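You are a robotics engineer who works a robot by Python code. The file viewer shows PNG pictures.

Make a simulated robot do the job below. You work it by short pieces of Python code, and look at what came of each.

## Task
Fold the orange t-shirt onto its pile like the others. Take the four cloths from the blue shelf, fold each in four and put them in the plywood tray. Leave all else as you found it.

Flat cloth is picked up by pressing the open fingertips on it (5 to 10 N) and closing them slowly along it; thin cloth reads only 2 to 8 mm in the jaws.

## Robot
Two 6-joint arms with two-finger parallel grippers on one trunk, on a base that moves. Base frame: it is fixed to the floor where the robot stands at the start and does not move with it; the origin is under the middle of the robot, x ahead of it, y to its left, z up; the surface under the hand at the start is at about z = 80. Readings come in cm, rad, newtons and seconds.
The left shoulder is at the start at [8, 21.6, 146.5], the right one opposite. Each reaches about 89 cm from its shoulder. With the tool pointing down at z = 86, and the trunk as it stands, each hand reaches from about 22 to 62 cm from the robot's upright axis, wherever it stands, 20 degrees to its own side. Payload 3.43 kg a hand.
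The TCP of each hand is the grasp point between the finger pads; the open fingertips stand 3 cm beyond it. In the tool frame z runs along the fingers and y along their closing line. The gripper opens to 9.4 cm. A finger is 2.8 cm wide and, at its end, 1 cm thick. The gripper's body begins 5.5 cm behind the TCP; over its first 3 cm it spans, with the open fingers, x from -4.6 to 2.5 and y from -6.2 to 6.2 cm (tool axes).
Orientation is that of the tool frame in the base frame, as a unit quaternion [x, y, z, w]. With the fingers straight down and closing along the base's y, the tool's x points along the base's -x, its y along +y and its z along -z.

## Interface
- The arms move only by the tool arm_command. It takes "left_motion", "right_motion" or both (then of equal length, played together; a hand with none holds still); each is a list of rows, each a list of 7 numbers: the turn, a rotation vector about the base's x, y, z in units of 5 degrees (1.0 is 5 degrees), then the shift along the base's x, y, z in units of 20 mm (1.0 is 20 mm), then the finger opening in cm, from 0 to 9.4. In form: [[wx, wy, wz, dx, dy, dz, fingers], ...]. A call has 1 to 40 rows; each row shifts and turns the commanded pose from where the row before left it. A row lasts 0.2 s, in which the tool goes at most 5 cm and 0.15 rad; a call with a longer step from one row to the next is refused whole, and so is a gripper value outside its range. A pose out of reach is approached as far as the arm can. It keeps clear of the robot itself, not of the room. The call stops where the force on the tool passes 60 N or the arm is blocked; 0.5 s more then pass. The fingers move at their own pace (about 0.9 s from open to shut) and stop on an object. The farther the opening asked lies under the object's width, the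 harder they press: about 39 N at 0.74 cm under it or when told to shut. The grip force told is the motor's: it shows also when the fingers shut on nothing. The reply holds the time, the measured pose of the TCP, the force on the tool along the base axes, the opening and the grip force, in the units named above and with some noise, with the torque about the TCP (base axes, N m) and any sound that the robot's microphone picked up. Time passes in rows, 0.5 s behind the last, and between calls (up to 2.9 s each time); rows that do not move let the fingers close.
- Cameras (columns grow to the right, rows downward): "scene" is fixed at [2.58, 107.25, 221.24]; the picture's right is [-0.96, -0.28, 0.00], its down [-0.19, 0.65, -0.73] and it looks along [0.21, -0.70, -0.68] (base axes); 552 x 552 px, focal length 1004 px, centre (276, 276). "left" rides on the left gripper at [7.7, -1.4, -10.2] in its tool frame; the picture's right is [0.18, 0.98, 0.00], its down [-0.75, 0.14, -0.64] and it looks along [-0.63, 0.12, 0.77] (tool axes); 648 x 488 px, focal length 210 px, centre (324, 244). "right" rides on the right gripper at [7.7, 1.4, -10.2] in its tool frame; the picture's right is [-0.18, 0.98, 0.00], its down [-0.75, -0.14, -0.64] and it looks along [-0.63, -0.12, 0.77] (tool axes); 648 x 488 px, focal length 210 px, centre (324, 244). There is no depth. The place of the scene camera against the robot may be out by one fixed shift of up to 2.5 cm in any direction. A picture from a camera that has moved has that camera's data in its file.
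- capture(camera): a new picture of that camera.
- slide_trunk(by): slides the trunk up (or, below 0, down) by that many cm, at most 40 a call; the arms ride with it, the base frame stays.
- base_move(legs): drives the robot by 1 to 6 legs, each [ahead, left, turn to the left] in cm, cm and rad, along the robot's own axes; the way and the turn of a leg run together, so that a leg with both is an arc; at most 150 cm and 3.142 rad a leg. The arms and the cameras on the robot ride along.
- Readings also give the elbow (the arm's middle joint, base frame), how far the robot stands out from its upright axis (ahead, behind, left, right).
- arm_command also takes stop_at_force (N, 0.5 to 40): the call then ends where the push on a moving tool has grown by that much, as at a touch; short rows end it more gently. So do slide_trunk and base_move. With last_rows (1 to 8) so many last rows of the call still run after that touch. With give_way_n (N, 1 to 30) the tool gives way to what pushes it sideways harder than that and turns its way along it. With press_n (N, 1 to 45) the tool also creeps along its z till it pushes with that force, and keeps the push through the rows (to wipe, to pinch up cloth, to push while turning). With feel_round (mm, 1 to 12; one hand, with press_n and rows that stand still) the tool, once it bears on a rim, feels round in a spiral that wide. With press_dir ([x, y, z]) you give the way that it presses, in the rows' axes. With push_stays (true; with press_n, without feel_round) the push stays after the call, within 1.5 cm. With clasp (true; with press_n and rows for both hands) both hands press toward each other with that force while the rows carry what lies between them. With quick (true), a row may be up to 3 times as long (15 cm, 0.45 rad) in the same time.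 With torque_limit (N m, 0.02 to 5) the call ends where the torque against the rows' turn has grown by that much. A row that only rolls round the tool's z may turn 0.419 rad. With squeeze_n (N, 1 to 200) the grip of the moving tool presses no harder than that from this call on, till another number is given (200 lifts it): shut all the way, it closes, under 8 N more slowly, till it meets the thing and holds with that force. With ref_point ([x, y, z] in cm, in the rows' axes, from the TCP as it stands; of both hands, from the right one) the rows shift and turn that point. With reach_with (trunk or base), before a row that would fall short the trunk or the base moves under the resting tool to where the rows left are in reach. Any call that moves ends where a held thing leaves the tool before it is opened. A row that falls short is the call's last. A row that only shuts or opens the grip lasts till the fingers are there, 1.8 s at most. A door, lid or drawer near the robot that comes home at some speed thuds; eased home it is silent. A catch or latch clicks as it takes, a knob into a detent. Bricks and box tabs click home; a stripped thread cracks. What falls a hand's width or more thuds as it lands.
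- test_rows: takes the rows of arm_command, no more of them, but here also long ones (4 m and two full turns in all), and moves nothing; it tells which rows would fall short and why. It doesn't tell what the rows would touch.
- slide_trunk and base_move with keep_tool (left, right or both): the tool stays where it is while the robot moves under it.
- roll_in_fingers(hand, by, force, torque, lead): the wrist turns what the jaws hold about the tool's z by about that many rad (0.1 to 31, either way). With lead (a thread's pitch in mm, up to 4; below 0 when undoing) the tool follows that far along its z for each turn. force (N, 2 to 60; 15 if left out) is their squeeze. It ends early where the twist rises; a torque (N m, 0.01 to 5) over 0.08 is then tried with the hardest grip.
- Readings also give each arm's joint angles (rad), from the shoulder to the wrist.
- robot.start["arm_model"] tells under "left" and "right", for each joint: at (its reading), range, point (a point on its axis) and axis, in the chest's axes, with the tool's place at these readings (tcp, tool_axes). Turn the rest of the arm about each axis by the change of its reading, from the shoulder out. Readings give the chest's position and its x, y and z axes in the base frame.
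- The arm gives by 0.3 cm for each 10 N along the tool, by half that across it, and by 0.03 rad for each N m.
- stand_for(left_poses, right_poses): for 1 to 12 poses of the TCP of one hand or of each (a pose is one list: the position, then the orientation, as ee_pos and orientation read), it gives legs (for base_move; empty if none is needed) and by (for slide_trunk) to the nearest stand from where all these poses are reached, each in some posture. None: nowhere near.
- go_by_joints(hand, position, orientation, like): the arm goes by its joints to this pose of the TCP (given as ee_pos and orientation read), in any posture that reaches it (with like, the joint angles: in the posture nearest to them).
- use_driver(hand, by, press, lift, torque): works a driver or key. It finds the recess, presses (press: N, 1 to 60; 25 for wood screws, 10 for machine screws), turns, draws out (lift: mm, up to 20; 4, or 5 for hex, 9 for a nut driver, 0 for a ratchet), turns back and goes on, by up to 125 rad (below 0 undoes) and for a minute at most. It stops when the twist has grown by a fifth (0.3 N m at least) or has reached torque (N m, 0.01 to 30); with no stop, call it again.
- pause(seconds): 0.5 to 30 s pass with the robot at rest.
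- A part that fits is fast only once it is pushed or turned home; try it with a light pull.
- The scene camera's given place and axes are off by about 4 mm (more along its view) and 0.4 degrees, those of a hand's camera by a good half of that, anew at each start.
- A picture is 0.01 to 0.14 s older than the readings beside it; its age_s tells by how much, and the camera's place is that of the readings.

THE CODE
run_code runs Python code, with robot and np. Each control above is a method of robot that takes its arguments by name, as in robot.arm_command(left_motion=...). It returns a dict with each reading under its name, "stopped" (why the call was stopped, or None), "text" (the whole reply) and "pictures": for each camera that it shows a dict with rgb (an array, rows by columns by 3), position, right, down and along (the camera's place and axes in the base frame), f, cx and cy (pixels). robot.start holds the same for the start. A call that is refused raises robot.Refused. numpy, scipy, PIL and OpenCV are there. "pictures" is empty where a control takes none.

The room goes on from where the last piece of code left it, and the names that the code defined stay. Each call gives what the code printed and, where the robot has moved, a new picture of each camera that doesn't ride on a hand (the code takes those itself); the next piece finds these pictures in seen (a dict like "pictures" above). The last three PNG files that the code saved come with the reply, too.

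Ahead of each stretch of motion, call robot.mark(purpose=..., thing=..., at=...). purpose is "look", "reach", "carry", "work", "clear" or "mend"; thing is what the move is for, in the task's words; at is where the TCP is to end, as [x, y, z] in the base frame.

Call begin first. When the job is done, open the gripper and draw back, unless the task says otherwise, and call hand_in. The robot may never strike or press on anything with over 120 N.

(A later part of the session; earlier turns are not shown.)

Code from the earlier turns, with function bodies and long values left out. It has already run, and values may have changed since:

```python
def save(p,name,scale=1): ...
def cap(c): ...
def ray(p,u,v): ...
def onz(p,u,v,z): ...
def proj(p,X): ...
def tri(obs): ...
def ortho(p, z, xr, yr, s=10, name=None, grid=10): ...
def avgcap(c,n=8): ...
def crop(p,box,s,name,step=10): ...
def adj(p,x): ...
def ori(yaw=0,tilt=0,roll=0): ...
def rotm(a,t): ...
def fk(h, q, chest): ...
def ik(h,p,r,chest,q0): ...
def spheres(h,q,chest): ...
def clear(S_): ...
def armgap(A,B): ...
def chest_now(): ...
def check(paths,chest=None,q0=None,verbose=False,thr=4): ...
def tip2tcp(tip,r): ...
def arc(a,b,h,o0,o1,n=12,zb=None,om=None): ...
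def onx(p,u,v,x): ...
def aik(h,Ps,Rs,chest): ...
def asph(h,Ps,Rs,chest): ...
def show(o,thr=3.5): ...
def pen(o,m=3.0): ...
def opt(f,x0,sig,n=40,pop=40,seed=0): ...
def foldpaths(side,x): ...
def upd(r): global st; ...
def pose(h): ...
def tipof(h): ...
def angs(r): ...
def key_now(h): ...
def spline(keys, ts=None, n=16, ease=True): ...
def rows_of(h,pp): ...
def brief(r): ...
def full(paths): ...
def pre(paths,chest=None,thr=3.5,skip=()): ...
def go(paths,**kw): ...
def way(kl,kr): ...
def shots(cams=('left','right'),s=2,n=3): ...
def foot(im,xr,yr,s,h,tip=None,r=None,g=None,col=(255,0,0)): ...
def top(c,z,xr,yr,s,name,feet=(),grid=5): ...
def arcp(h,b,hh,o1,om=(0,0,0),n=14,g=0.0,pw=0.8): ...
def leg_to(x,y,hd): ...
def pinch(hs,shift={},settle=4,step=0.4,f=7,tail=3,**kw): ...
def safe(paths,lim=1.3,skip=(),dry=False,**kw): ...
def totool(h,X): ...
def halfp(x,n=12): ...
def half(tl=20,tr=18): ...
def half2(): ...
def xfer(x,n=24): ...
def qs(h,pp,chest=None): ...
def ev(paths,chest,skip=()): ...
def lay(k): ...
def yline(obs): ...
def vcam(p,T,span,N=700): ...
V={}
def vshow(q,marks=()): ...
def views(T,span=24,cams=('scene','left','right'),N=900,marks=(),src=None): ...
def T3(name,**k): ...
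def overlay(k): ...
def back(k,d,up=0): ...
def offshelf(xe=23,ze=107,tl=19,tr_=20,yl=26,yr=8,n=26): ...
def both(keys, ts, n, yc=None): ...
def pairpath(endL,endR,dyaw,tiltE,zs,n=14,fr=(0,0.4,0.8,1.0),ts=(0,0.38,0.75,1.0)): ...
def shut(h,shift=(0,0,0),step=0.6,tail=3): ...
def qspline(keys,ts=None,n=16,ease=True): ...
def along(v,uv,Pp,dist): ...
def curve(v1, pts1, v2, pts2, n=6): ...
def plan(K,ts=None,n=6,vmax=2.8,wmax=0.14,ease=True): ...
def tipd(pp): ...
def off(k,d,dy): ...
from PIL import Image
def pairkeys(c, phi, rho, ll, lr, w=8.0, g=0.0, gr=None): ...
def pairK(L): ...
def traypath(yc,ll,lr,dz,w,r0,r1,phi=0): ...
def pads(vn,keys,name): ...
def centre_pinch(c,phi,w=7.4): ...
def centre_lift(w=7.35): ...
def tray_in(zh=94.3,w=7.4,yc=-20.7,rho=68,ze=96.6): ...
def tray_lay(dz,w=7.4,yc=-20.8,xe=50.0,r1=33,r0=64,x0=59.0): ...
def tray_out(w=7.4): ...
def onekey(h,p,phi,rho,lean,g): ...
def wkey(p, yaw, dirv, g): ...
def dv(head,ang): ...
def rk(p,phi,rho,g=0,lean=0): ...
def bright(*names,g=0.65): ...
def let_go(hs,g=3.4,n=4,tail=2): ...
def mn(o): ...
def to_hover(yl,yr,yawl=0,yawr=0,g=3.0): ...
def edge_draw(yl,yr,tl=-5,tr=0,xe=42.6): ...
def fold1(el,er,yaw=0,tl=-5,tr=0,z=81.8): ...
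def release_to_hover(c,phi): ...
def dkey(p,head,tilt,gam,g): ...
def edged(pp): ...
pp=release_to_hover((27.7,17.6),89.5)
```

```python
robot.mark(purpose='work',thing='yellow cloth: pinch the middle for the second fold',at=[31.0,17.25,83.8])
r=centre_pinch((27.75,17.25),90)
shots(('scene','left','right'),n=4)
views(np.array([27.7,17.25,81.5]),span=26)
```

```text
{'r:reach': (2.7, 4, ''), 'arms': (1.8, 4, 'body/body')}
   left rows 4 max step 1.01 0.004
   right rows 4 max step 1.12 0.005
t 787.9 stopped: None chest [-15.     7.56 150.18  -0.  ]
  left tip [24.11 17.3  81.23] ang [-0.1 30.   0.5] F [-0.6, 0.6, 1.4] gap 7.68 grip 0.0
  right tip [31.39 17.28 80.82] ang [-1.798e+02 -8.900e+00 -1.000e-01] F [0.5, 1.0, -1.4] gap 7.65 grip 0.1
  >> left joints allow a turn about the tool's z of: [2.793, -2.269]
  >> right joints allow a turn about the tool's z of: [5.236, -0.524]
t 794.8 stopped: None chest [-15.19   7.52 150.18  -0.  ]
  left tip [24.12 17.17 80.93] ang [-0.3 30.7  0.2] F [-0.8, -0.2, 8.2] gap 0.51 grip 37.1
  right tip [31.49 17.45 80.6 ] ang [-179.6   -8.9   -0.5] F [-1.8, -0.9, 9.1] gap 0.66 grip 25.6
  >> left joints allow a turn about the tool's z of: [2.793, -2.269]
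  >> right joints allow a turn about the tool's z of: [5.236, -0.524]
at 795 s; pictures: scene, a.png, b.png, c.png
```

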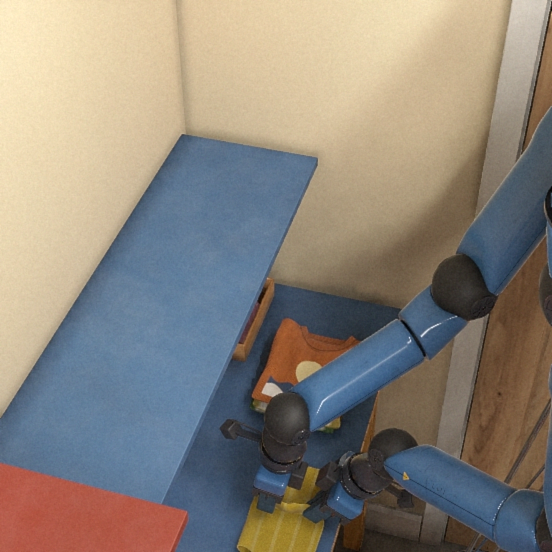

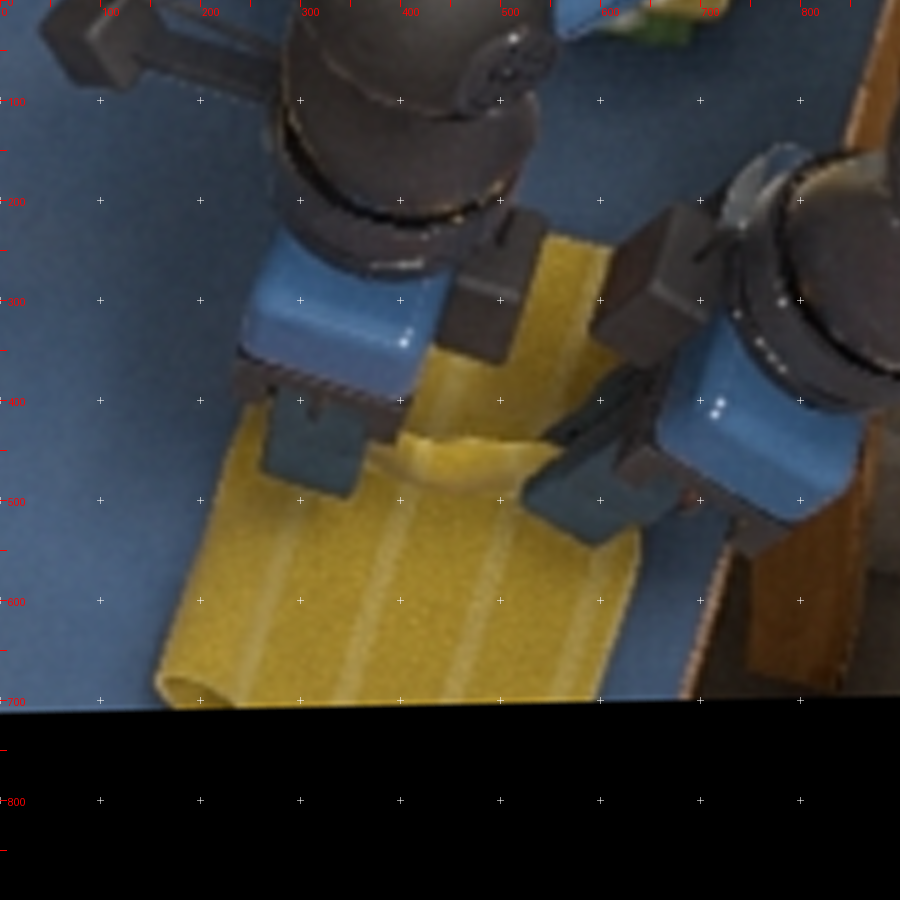

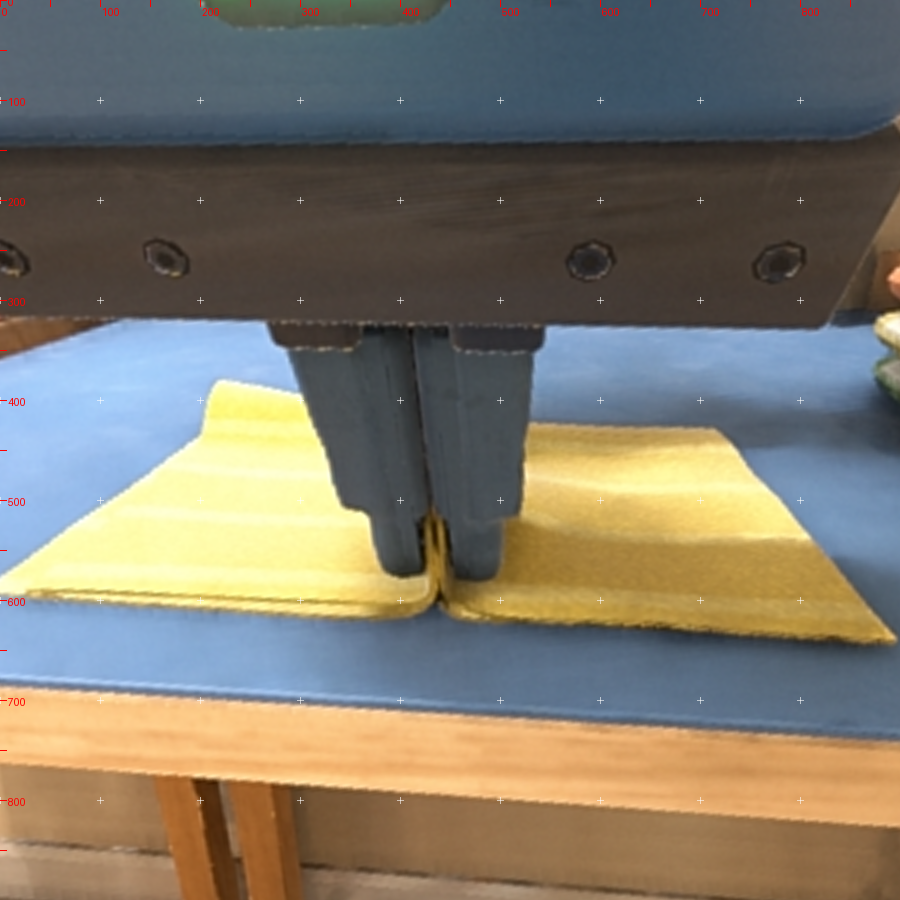

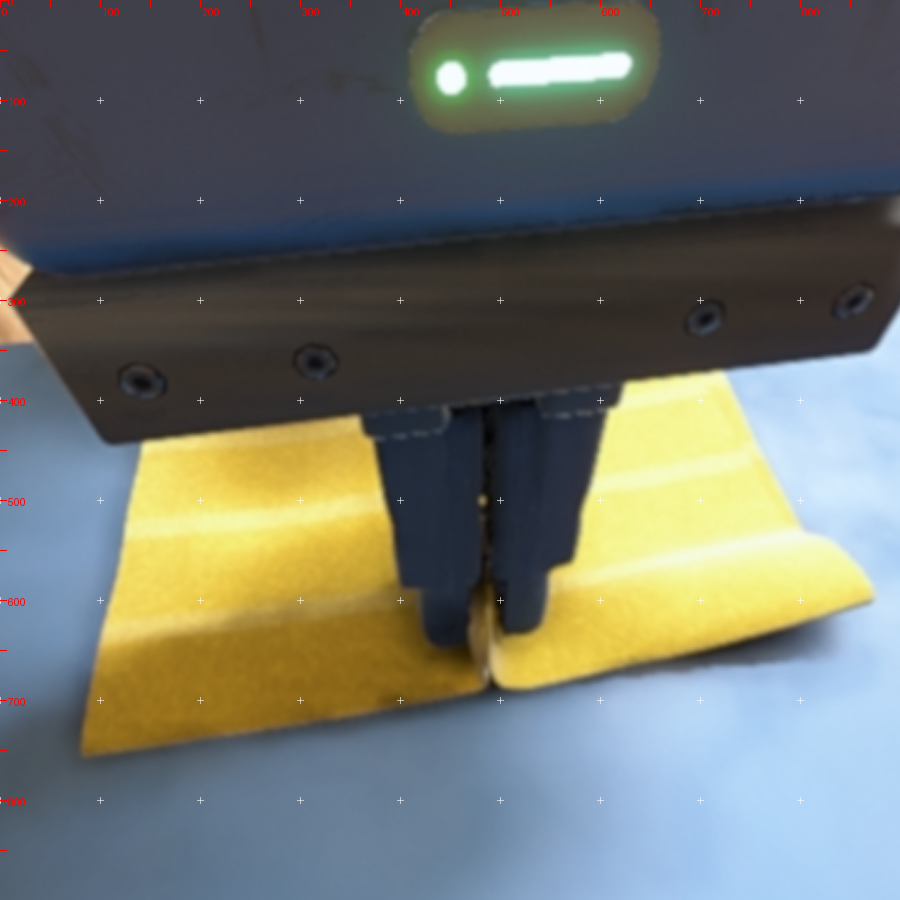

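```python
pp=centre_lift(7.37)
robot.mark(purpose='carry',thing='yellow cloth, folded in four',at=[32,5.5,98.6])
r=safe(pp,skip=('table',))
shots(('scene','left','right'),n=4)
views(np.array([34,9,92]),span=26)
```

```text
{'r:reach': (2.4, 0, ''), 'r:shelf': (2.9, 12, 'cam'), 'arms': (1.8, 13, 'body/body')}
   left rows 25 max step 1.29 0.139
   right rows 25 max step 1.37 0.139
t 800.3 stopped: None chest [-14.96   7.57 150.18  -0.  ]
  left tip [33.86 12.83 96.22] ang [-108.4   20.8   48.3] F [-0.7, -2.4, 0.9] gap 0.39 grip 31.5
  right tip [34.15  5.24 96.09] ang [ 86.9  -6.3 -44.1] F [2.1, 2.6, -0.9] gap 0.36 grip 14.4
  >> left joints allow a turn about the tool's z of: [1.222, -2.443]
  >> right joints allow a turn about the tool's z of: [3.665, -2.269]
at 801 s; pictures: scene, a.png, b.png, c.png
```

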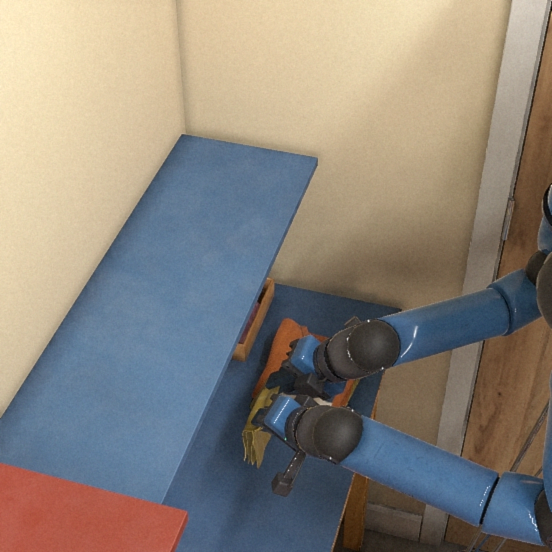

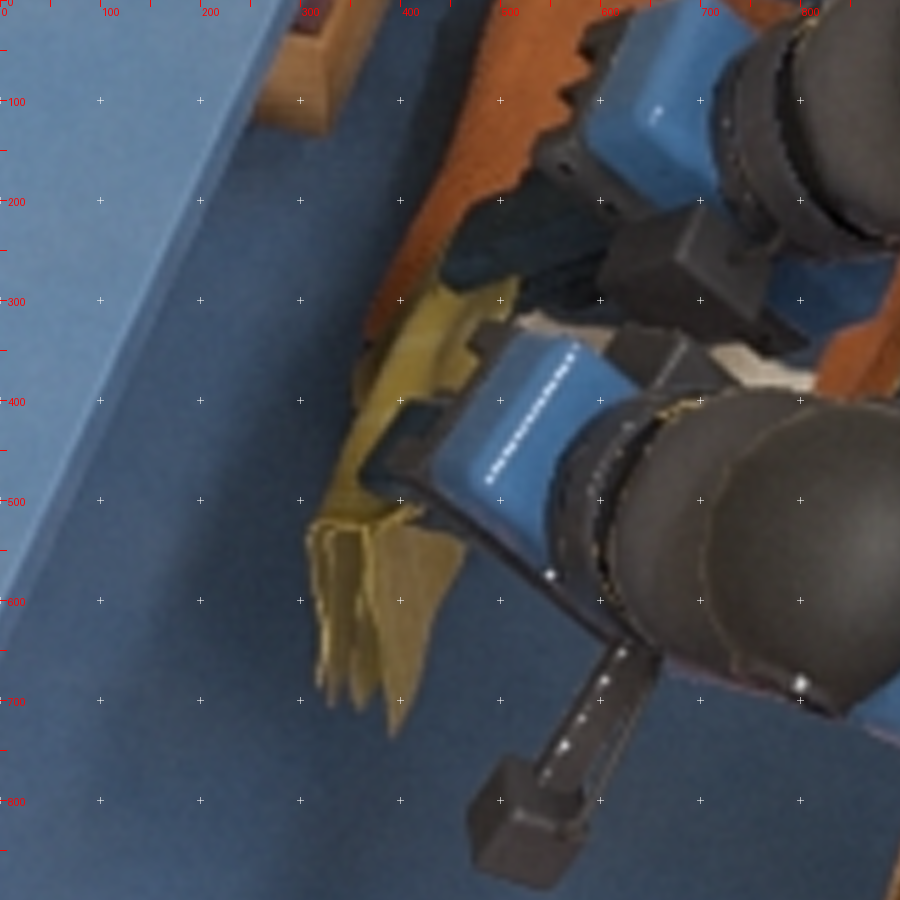

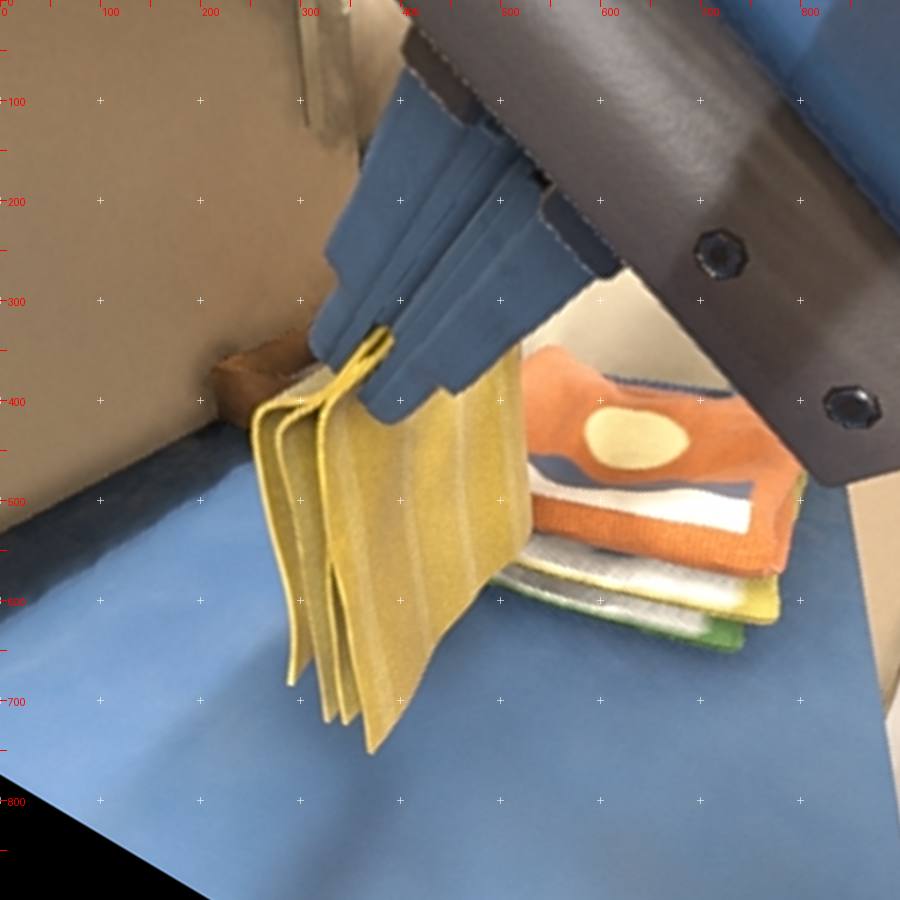

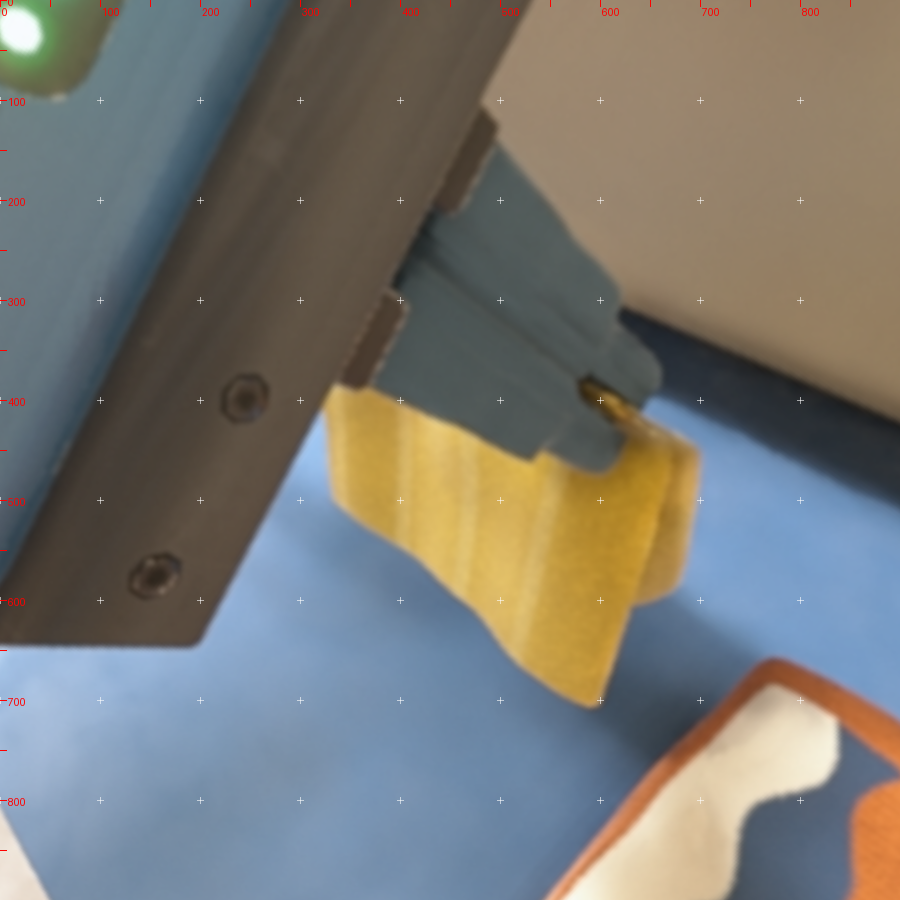

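```python
robot.mark(purpose='carry',thing='yellow cloth, folded in four, to the tray',at=[54.5,-24.4,96.8])
r=upd(robot.slide_trunk(by=-20,keep_tool='both')); brief(r)
shots(('scene','left','right'),n=3)
for zh,rho,ze in [(95.8,70,96.8),(96,71,97),(95.5,69,96.6)]:
    pp=tray_in(zh=zh,w=7.4,yc=-20.9,rho=rho,ze=ze); print(zh,rho); safe(pp,dry=True,skip=('table',))
```

```text
t 804.9 stopped: None chest [-14.98   7.56 130.18  -0.  ]
  left tip [33.8  12.8  96.23] ang [-108.2   20.9   48.2] F [-0.5, -3.4, 1.0] gap 0.39 grip 32.0
  right tip [34.14  5.23 96.18] ang [ 86.7  -6.2 -44. ] F [3.2, 3.2, -1.2] gap 0.36 grip 14.0
95.8 70
{'r:shelf': (2.9, 20, 'ball'), 'r:side': (2.0, 20, 'cam'), 'arms': (1.9, 8, 'body/body')}
   left rows 20 max step 3.11 0.055
   right rows 20 max step 3.12 0.056
ok (dry)
96 71
{'r:shelf': (3.1, 20, 'ball'), 'r:side': (2.0, 20, 'cam'), 'arms': (1.9, 8, 'body/body')}
   left rows 20 max step 3.11 0.058
   right rows 20 max step 3.12 0.059
ok (dry)
95.5 69
{'r:shelf': (2.7, 20, 'ball'), 'r:side': (2.0, 20, 'cam'), 'arms': (1.9, 8, 'body/body')}
   left rows 20 max step 3.11 0.051
   right rows 20 max step 3.12 0.052
ok (dry)
at 805 s; pictures: scene, scene.png, left.png, right.png
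```

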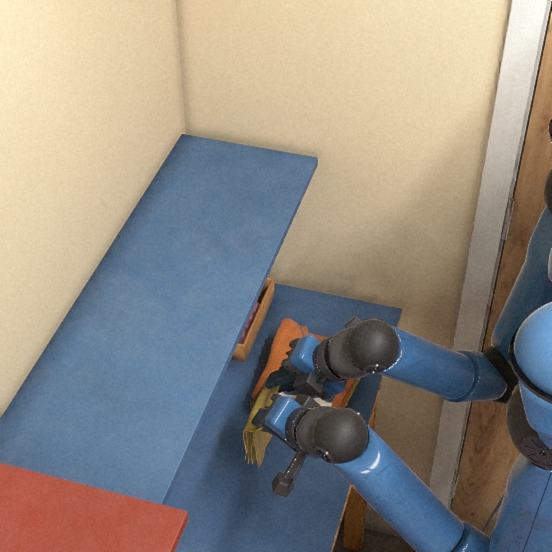

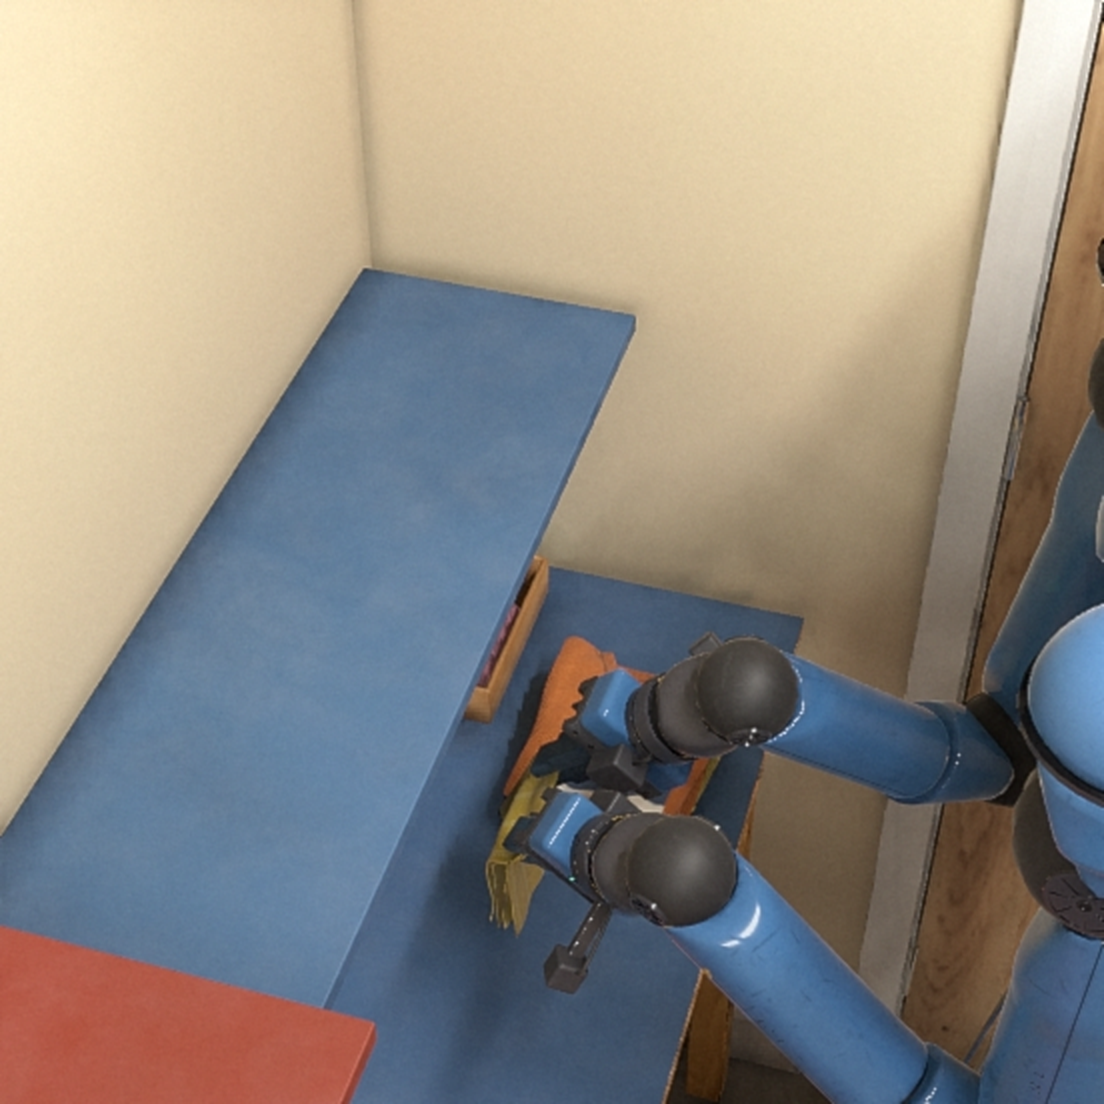

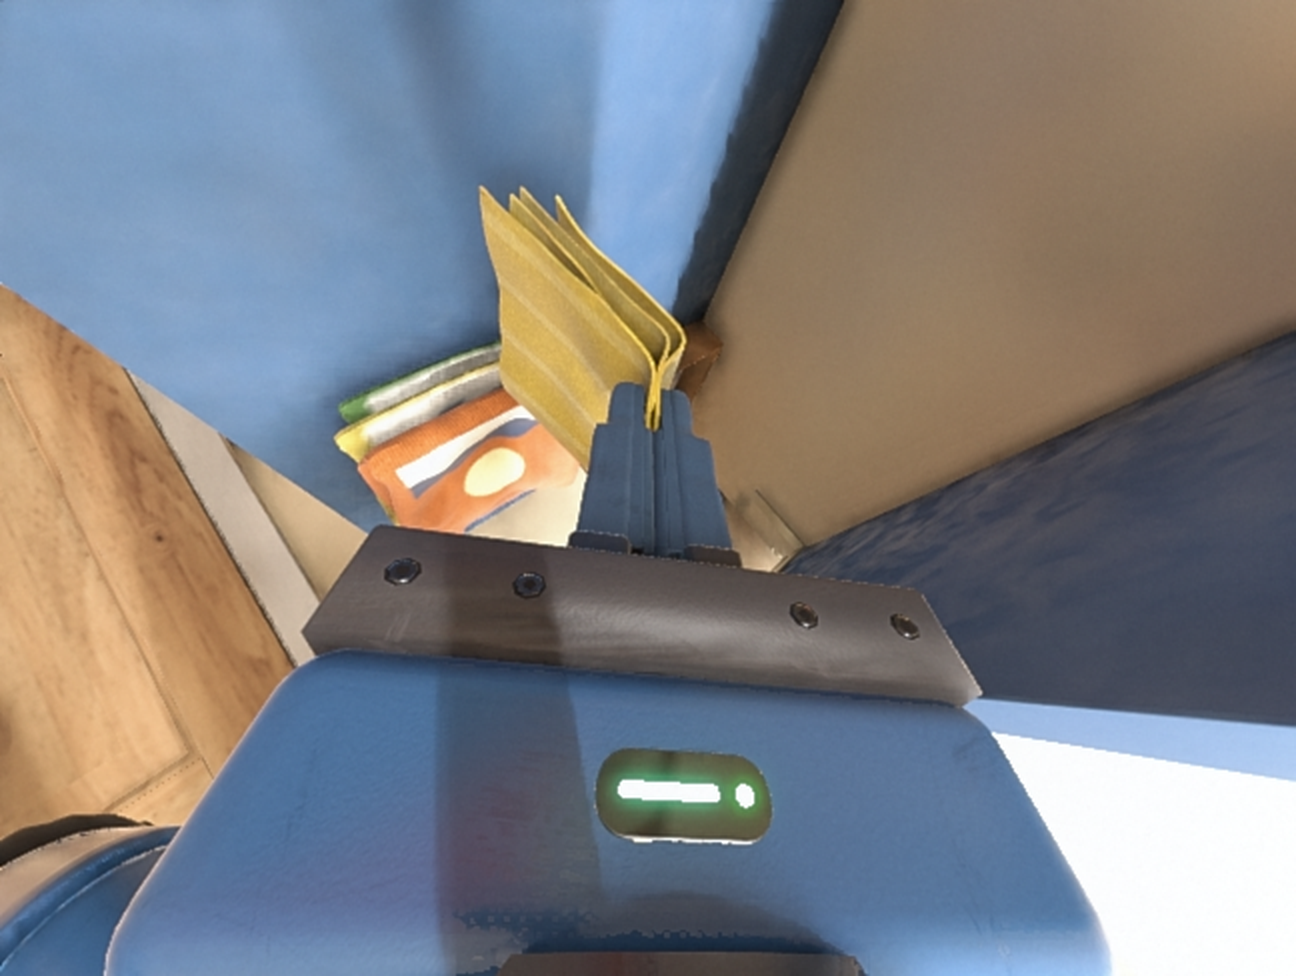

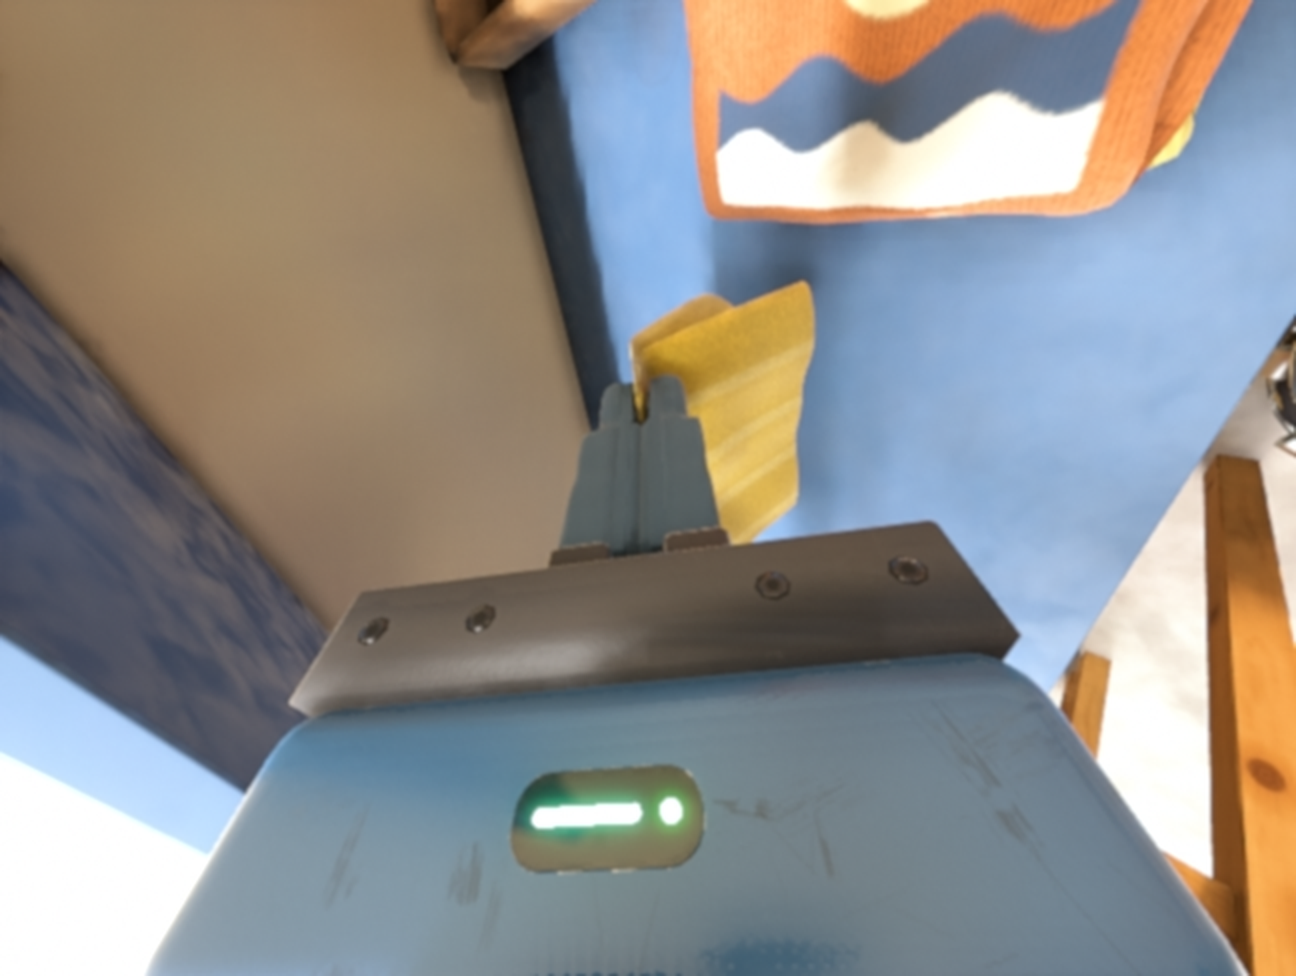

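```python
X=T3('long corner',s=(393,738),l=(371,753))
X=T3('short corner',s=(322,690),l=(291,685))
X=T3('fold-side low corner',l=(532,535),r=(595,706))
pp=tray_in(zh=96,w=7.4,yc=-20.9,rho=71,ze=97.2)
for a in pp['right'][:9]: print((a[0]+3*a[1].apply([0,0,1])).round(1),end=' ')
```

```text
long corner [33.97 14.51 85.39] [[2.1, -5.0], [-3.1, 5.7]]
short corner [35.99 14.9  87.37] [[2.0, -4.0], [-3.0, 4.4]]
fold-side low corner [33.4   2.65 85.73] [[-5.1, -3.7], [-5.1, 6.7]]
[34.1  5.2 96.2] [35.1  4.7 96.4] [36.2  4.1 96.6] [37.5  3.2 96.9] [39.   2.1 97.1] [40.5  0.8 97.3] [42.1 -0.8 97.4] [43.7 -2.8 97.4] [45.3 -5.2 97.4]
at 805 s; pictures: none, as the robot has not moved
```

```python
kl,kr=key_now('left'),key_now('right'); w=7.45; yc=-20.9
L=[((40,8.9,97),1,55,30,9,w),((45.5,4.5,97.3),0,65,30,9,w),((51.5,-9,97.2),0,71,30,9,w),((55.8,yc+1.2,96.7),0,71,30,9,w),((57.5,yc,96),0,69.5,30,9,w)]
K=pairK(L); K['left']=[kl]+K['left']; K['right']=[kr]+K['right']
pp=plan(K,[0,0.9,1.75,3.2,4.5,5.1],n=18,vmax=3.2,wmax=0.135)
for a in pp['right'][:10]: print((a[0]+3*a[1].apply([0,0,1])).round(1),end=' ')
print()
r=safe(pp,skip=('table',))
shots(('scene','left','right'),n=4)
views(np.array([55,-20.9,86]),span=30,cams=('left','right'))
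bright('a.png','b.png')
```

```text
[34.1  5.2 96.2] [34.9  5.2 96.3] [35.8  5.2 96.5] [36.9  5.2 96.6] [38.1  5.2 96.8] [39.5  5.2 97. ] [41.   5.  97.1] [42.7  3.8 97.2] [44.4  2.1 97.3] [45.9  0.2 97.3] 
{'r:shelf': (3.2, 23, 'ball'), 'r:side': (1.9, 23, 'cam'), 'arms': (2.0, 7, 'body/body')}
   left rows 23 max step 3.18 0.059
   right rows 23 max step 3.18 0.059
t 810.5 stopped: None chest [-14.98   7.54 130.19  -0.  ]
  left tip [ 57.54 -17.2   95.89] ang [-118.4    9.8   71.9] F [-2.5, -0.4, 2.5] gap 0.39 grip 32.4
  right tip [ 57.51 -24.69  95.84] ang [ 81.4  -3.2 -69.9] F [2.1, -2.5, -2.3] gap 0.36 grip 13.6
  >> left joints allow a turn about the tool's z of: [1.745, -2.443]
  >> right joints allow a turn about the tool's z of: [4.538, -1.396]
at 811 s; pictures: scene, right.png, a.png, b.png
```

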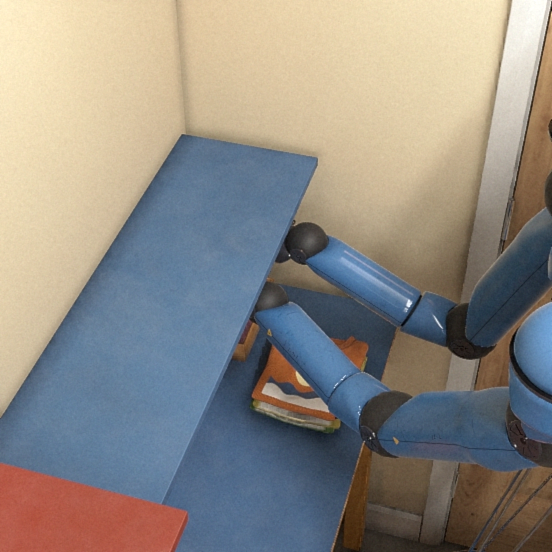

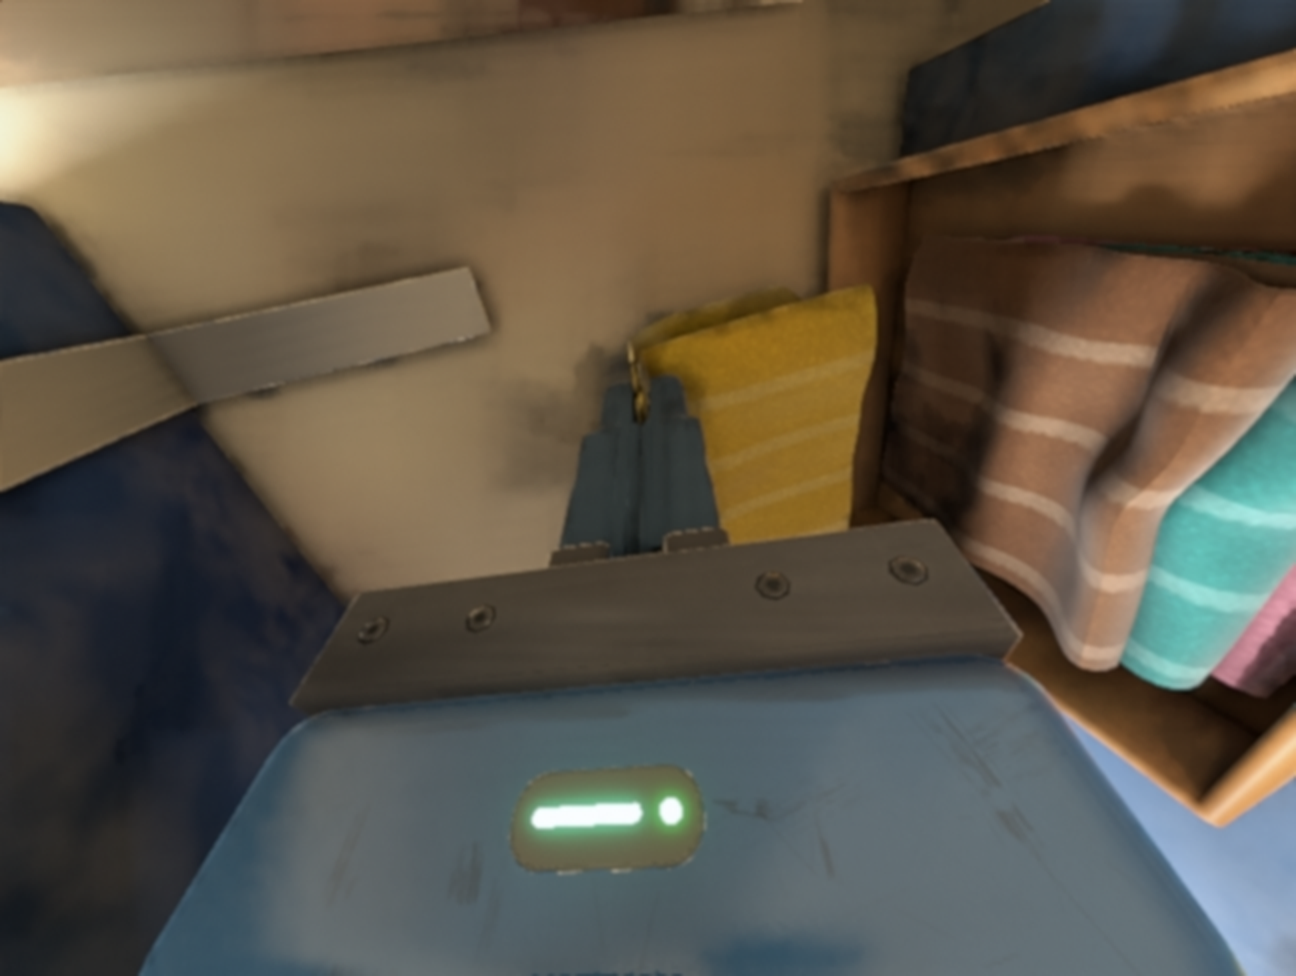

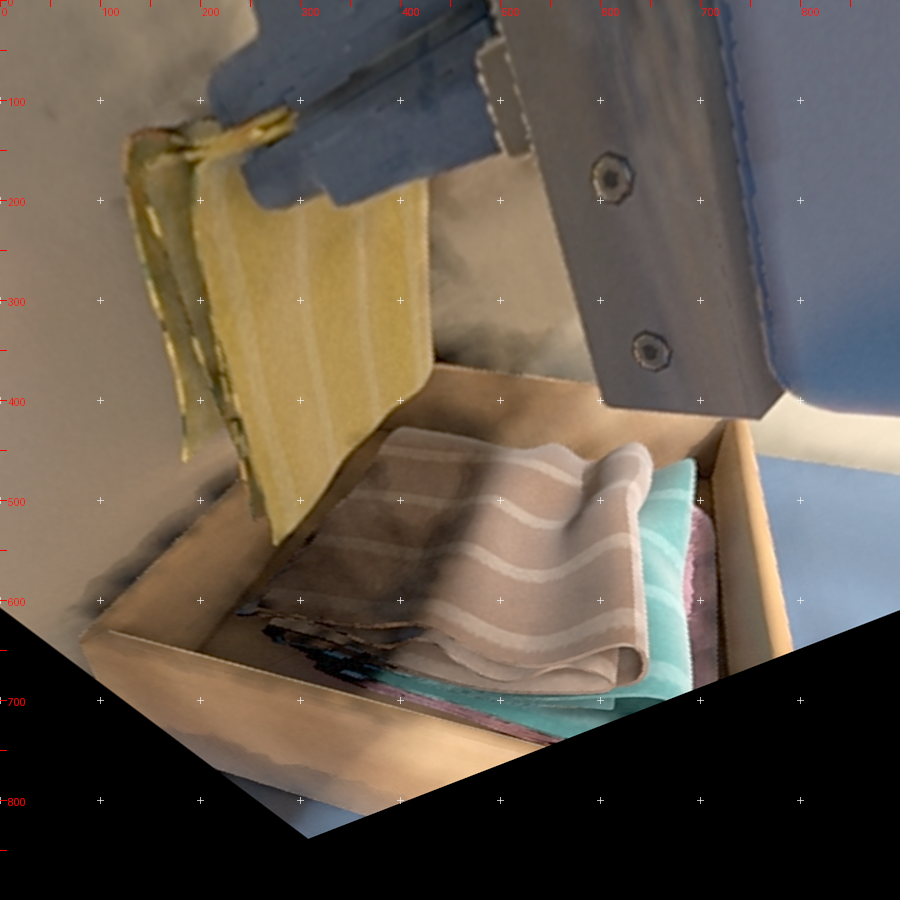

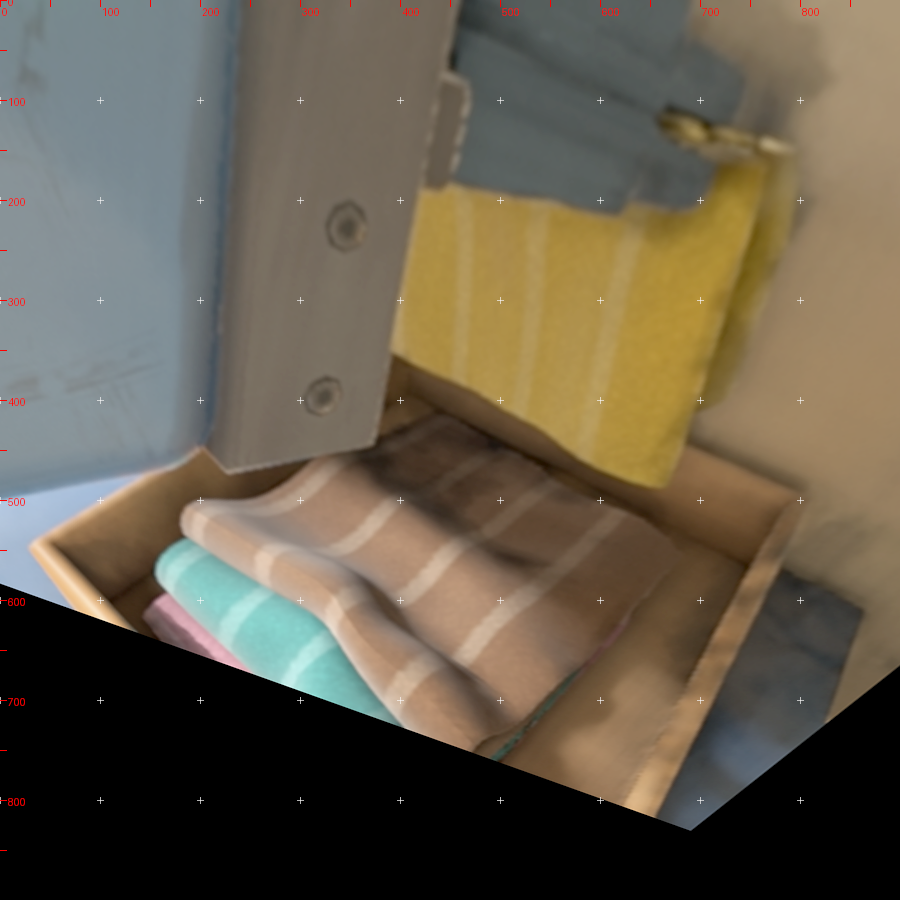

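```python
T3('brown far right corner',l=(395,430),r=(672,545))
T3('ridge s2',l=(625,485),r=(340,602)); T3('ridge s3',l=(625,560),r=(265,560)); T3('ridge s4',l=(625,620),r=(197,510))
print('stripe 2')
curve(V['l'],[(350,495),(420,497),(470,497),(510,515),(560,524),(590,500),(625,485)],V['r'],[(525,475),(490,500),(455,548),(410,594),(375,600),(340,602)],n=7)
print('stripe 1')
curve(V['l'],[(385,450),(440,453),(490,452),(540,468),(580,478)],V['r'],[(615,512),(570,555),(530,590),(490,632),(462,662)],n=5)
print('stripe 3')
curve(V['l'],[(400,545),(450,545),(480,548),(520,568),(560,577),(600,570),(625,560)],V['r'],[(450,465),(420,490),(390,515),(350,545),(320,555),(285,552),(265,560)],n=6)
T3('yellow low right',l=(432,375),r=(665,487))
T3('yellow low left',l=(277,545),r=(392,352))
```

```text
brown far right corner [ 59.68 -27.76  82.01] [[1.6, 1.7], [1.7, -2.4]]
ridge s2 [ 49.12 -21.84  85.05] [[3.4, 1.7], [3.5, -2.9]]
ridge s3 [ 48.87 -18.68  84.57] [[3.8, 1.8], [3.3, -2.3]]
ridge s4 [ 48.67 -15.79  85.08] [[8.6, 4.0], [6.5, -3.8]]
stripe 2
   [350. 495.] [525. 475.] [ 59.09 -21.69  82.48] 13.6
   [399. 496.] [508. 487.] [ 57.34 -21.84  82.93] 1.1
   [447. 497.] [480. 514.] [ 55.42 -21.96  83.2 ] 0.6
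   [493. 507.] [453. 550.] [ 53.68 -22.12  82.97] 0.6
   [540. 520.] [419. 584.] [ 51.95 -22.08  82.81] 0.5
   [582. 507.] [388. 598.] [ 50.52 -22.1   83.73] 0.5
   [625. 485.] [352. 601.] [ 49.24 -22.03  84.97] 0.8
stripe 1
   [385. 450.] [615. 512.] [ 59.32 -25.47  82.42] 1.2
   [435. 453.] [584. 542.] [ 57.01 -25.38  82.76] 0.6
   [484. 452.] [551. 571.] [ 54.85 -25.31  83.25] 0.8
   [532. 465.] [508. 613.] [ 52.79 -25.07  83.12] 0.7
   [580. 478.] [468. 656.] [ 50.86 -24.94  82.99] 0.8
stripe 3
   [400. 545.] [439. 474.] [ 56.32 -19.29  82.87] 0.0
   [447. 545.] [414. 495.] [ 54.68 -19.45  83.13] 0.6
   [492. 554.] [385. 519.] [ 53.1  -19.43  83.15] 0.9
   [535. 571.] [352. 544.] [ 51.64 -19.21  82.98] 0.5
   [581. 573.] [310. 554.] [ 50.18 -18.87  83.58] 0.3
   [625. 560.] [273. 557.] [ 48.97 -18.75  84.56] 0.0
yellow low right [ 57.82 -27.13  85.73] [[-3.9, -4.8], [-4.9, 6.8]]
yellow low left [ 58.24 -15.17  85.83] [[-0.3, -0.3], [-0.2, 0.3]]
at 811 s; pictures: none, as the robot has not moved
```

```python
kl,kr=key_now('left'),key_now('right'); w=7.45; yc=-21.1
L=[((60.2,yc,92.3),0,68,30,9,w),((57.7,yc,91.5),0,64,30,9,w),((54.8,yc,89.8),0,56.5,30,9,w),((52.6,yc,87.5),0,46,30,9,w),((51.4,yc,85.5),0,35.5,30,9,w)]
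K=pairK(L); K['left']=[kl]+K['left']; K['right']=[kr]+K['right']
pp=plan(K,[0,1.2,2.1,3.1,4.1,5.1],n=18,vmax=2.0,wmax=0.135)
robot.mark(purpose='carry',thing='yellow cloth: lay it on the stack in the tray',at=[49.7,-24.4,87.9])
r=safe(pp,skip=('table',))
shots(('left','right'),n=4)
views(np.array([55,-20.9,84]),span=24,cams=('left','right'))
bright('a.png','b.png')
```

```text
{'l:reach': (1.7, 5, ''), 'r:shelf': (2.7, 18, 'ball'), 'r:side': (1.7, 6, 'cam'), 'arms': (2.0, 3, 'body/body')}
   left rows 18 max step 1.19 0.064
   right rows 18 max step 1.18 0.064
t 815.4 stopped: None chest [-14.97   7.54 130.19  -0.  ]
  left tip [ 51.35 -17.4   85.5 ] ang [-108.5   24.    39.4] F [-0.6, -0.3, 1.2] gap 0.39 grip 31.7
  right tip [ 51.33 -24.87  85.52] ang [ 84.8  -7.1 -35.6] F [1.7, 0.2, -1.5] gap 0.36 grip 14.2
  >> left joints allow a turn about the tool's z of: [1.745, -2.443]
  >> right joints allow a turn about the tool's z of: [4.538, -1.222]
at 815 s; pictures: scene, right.png, a.png, b.png
```

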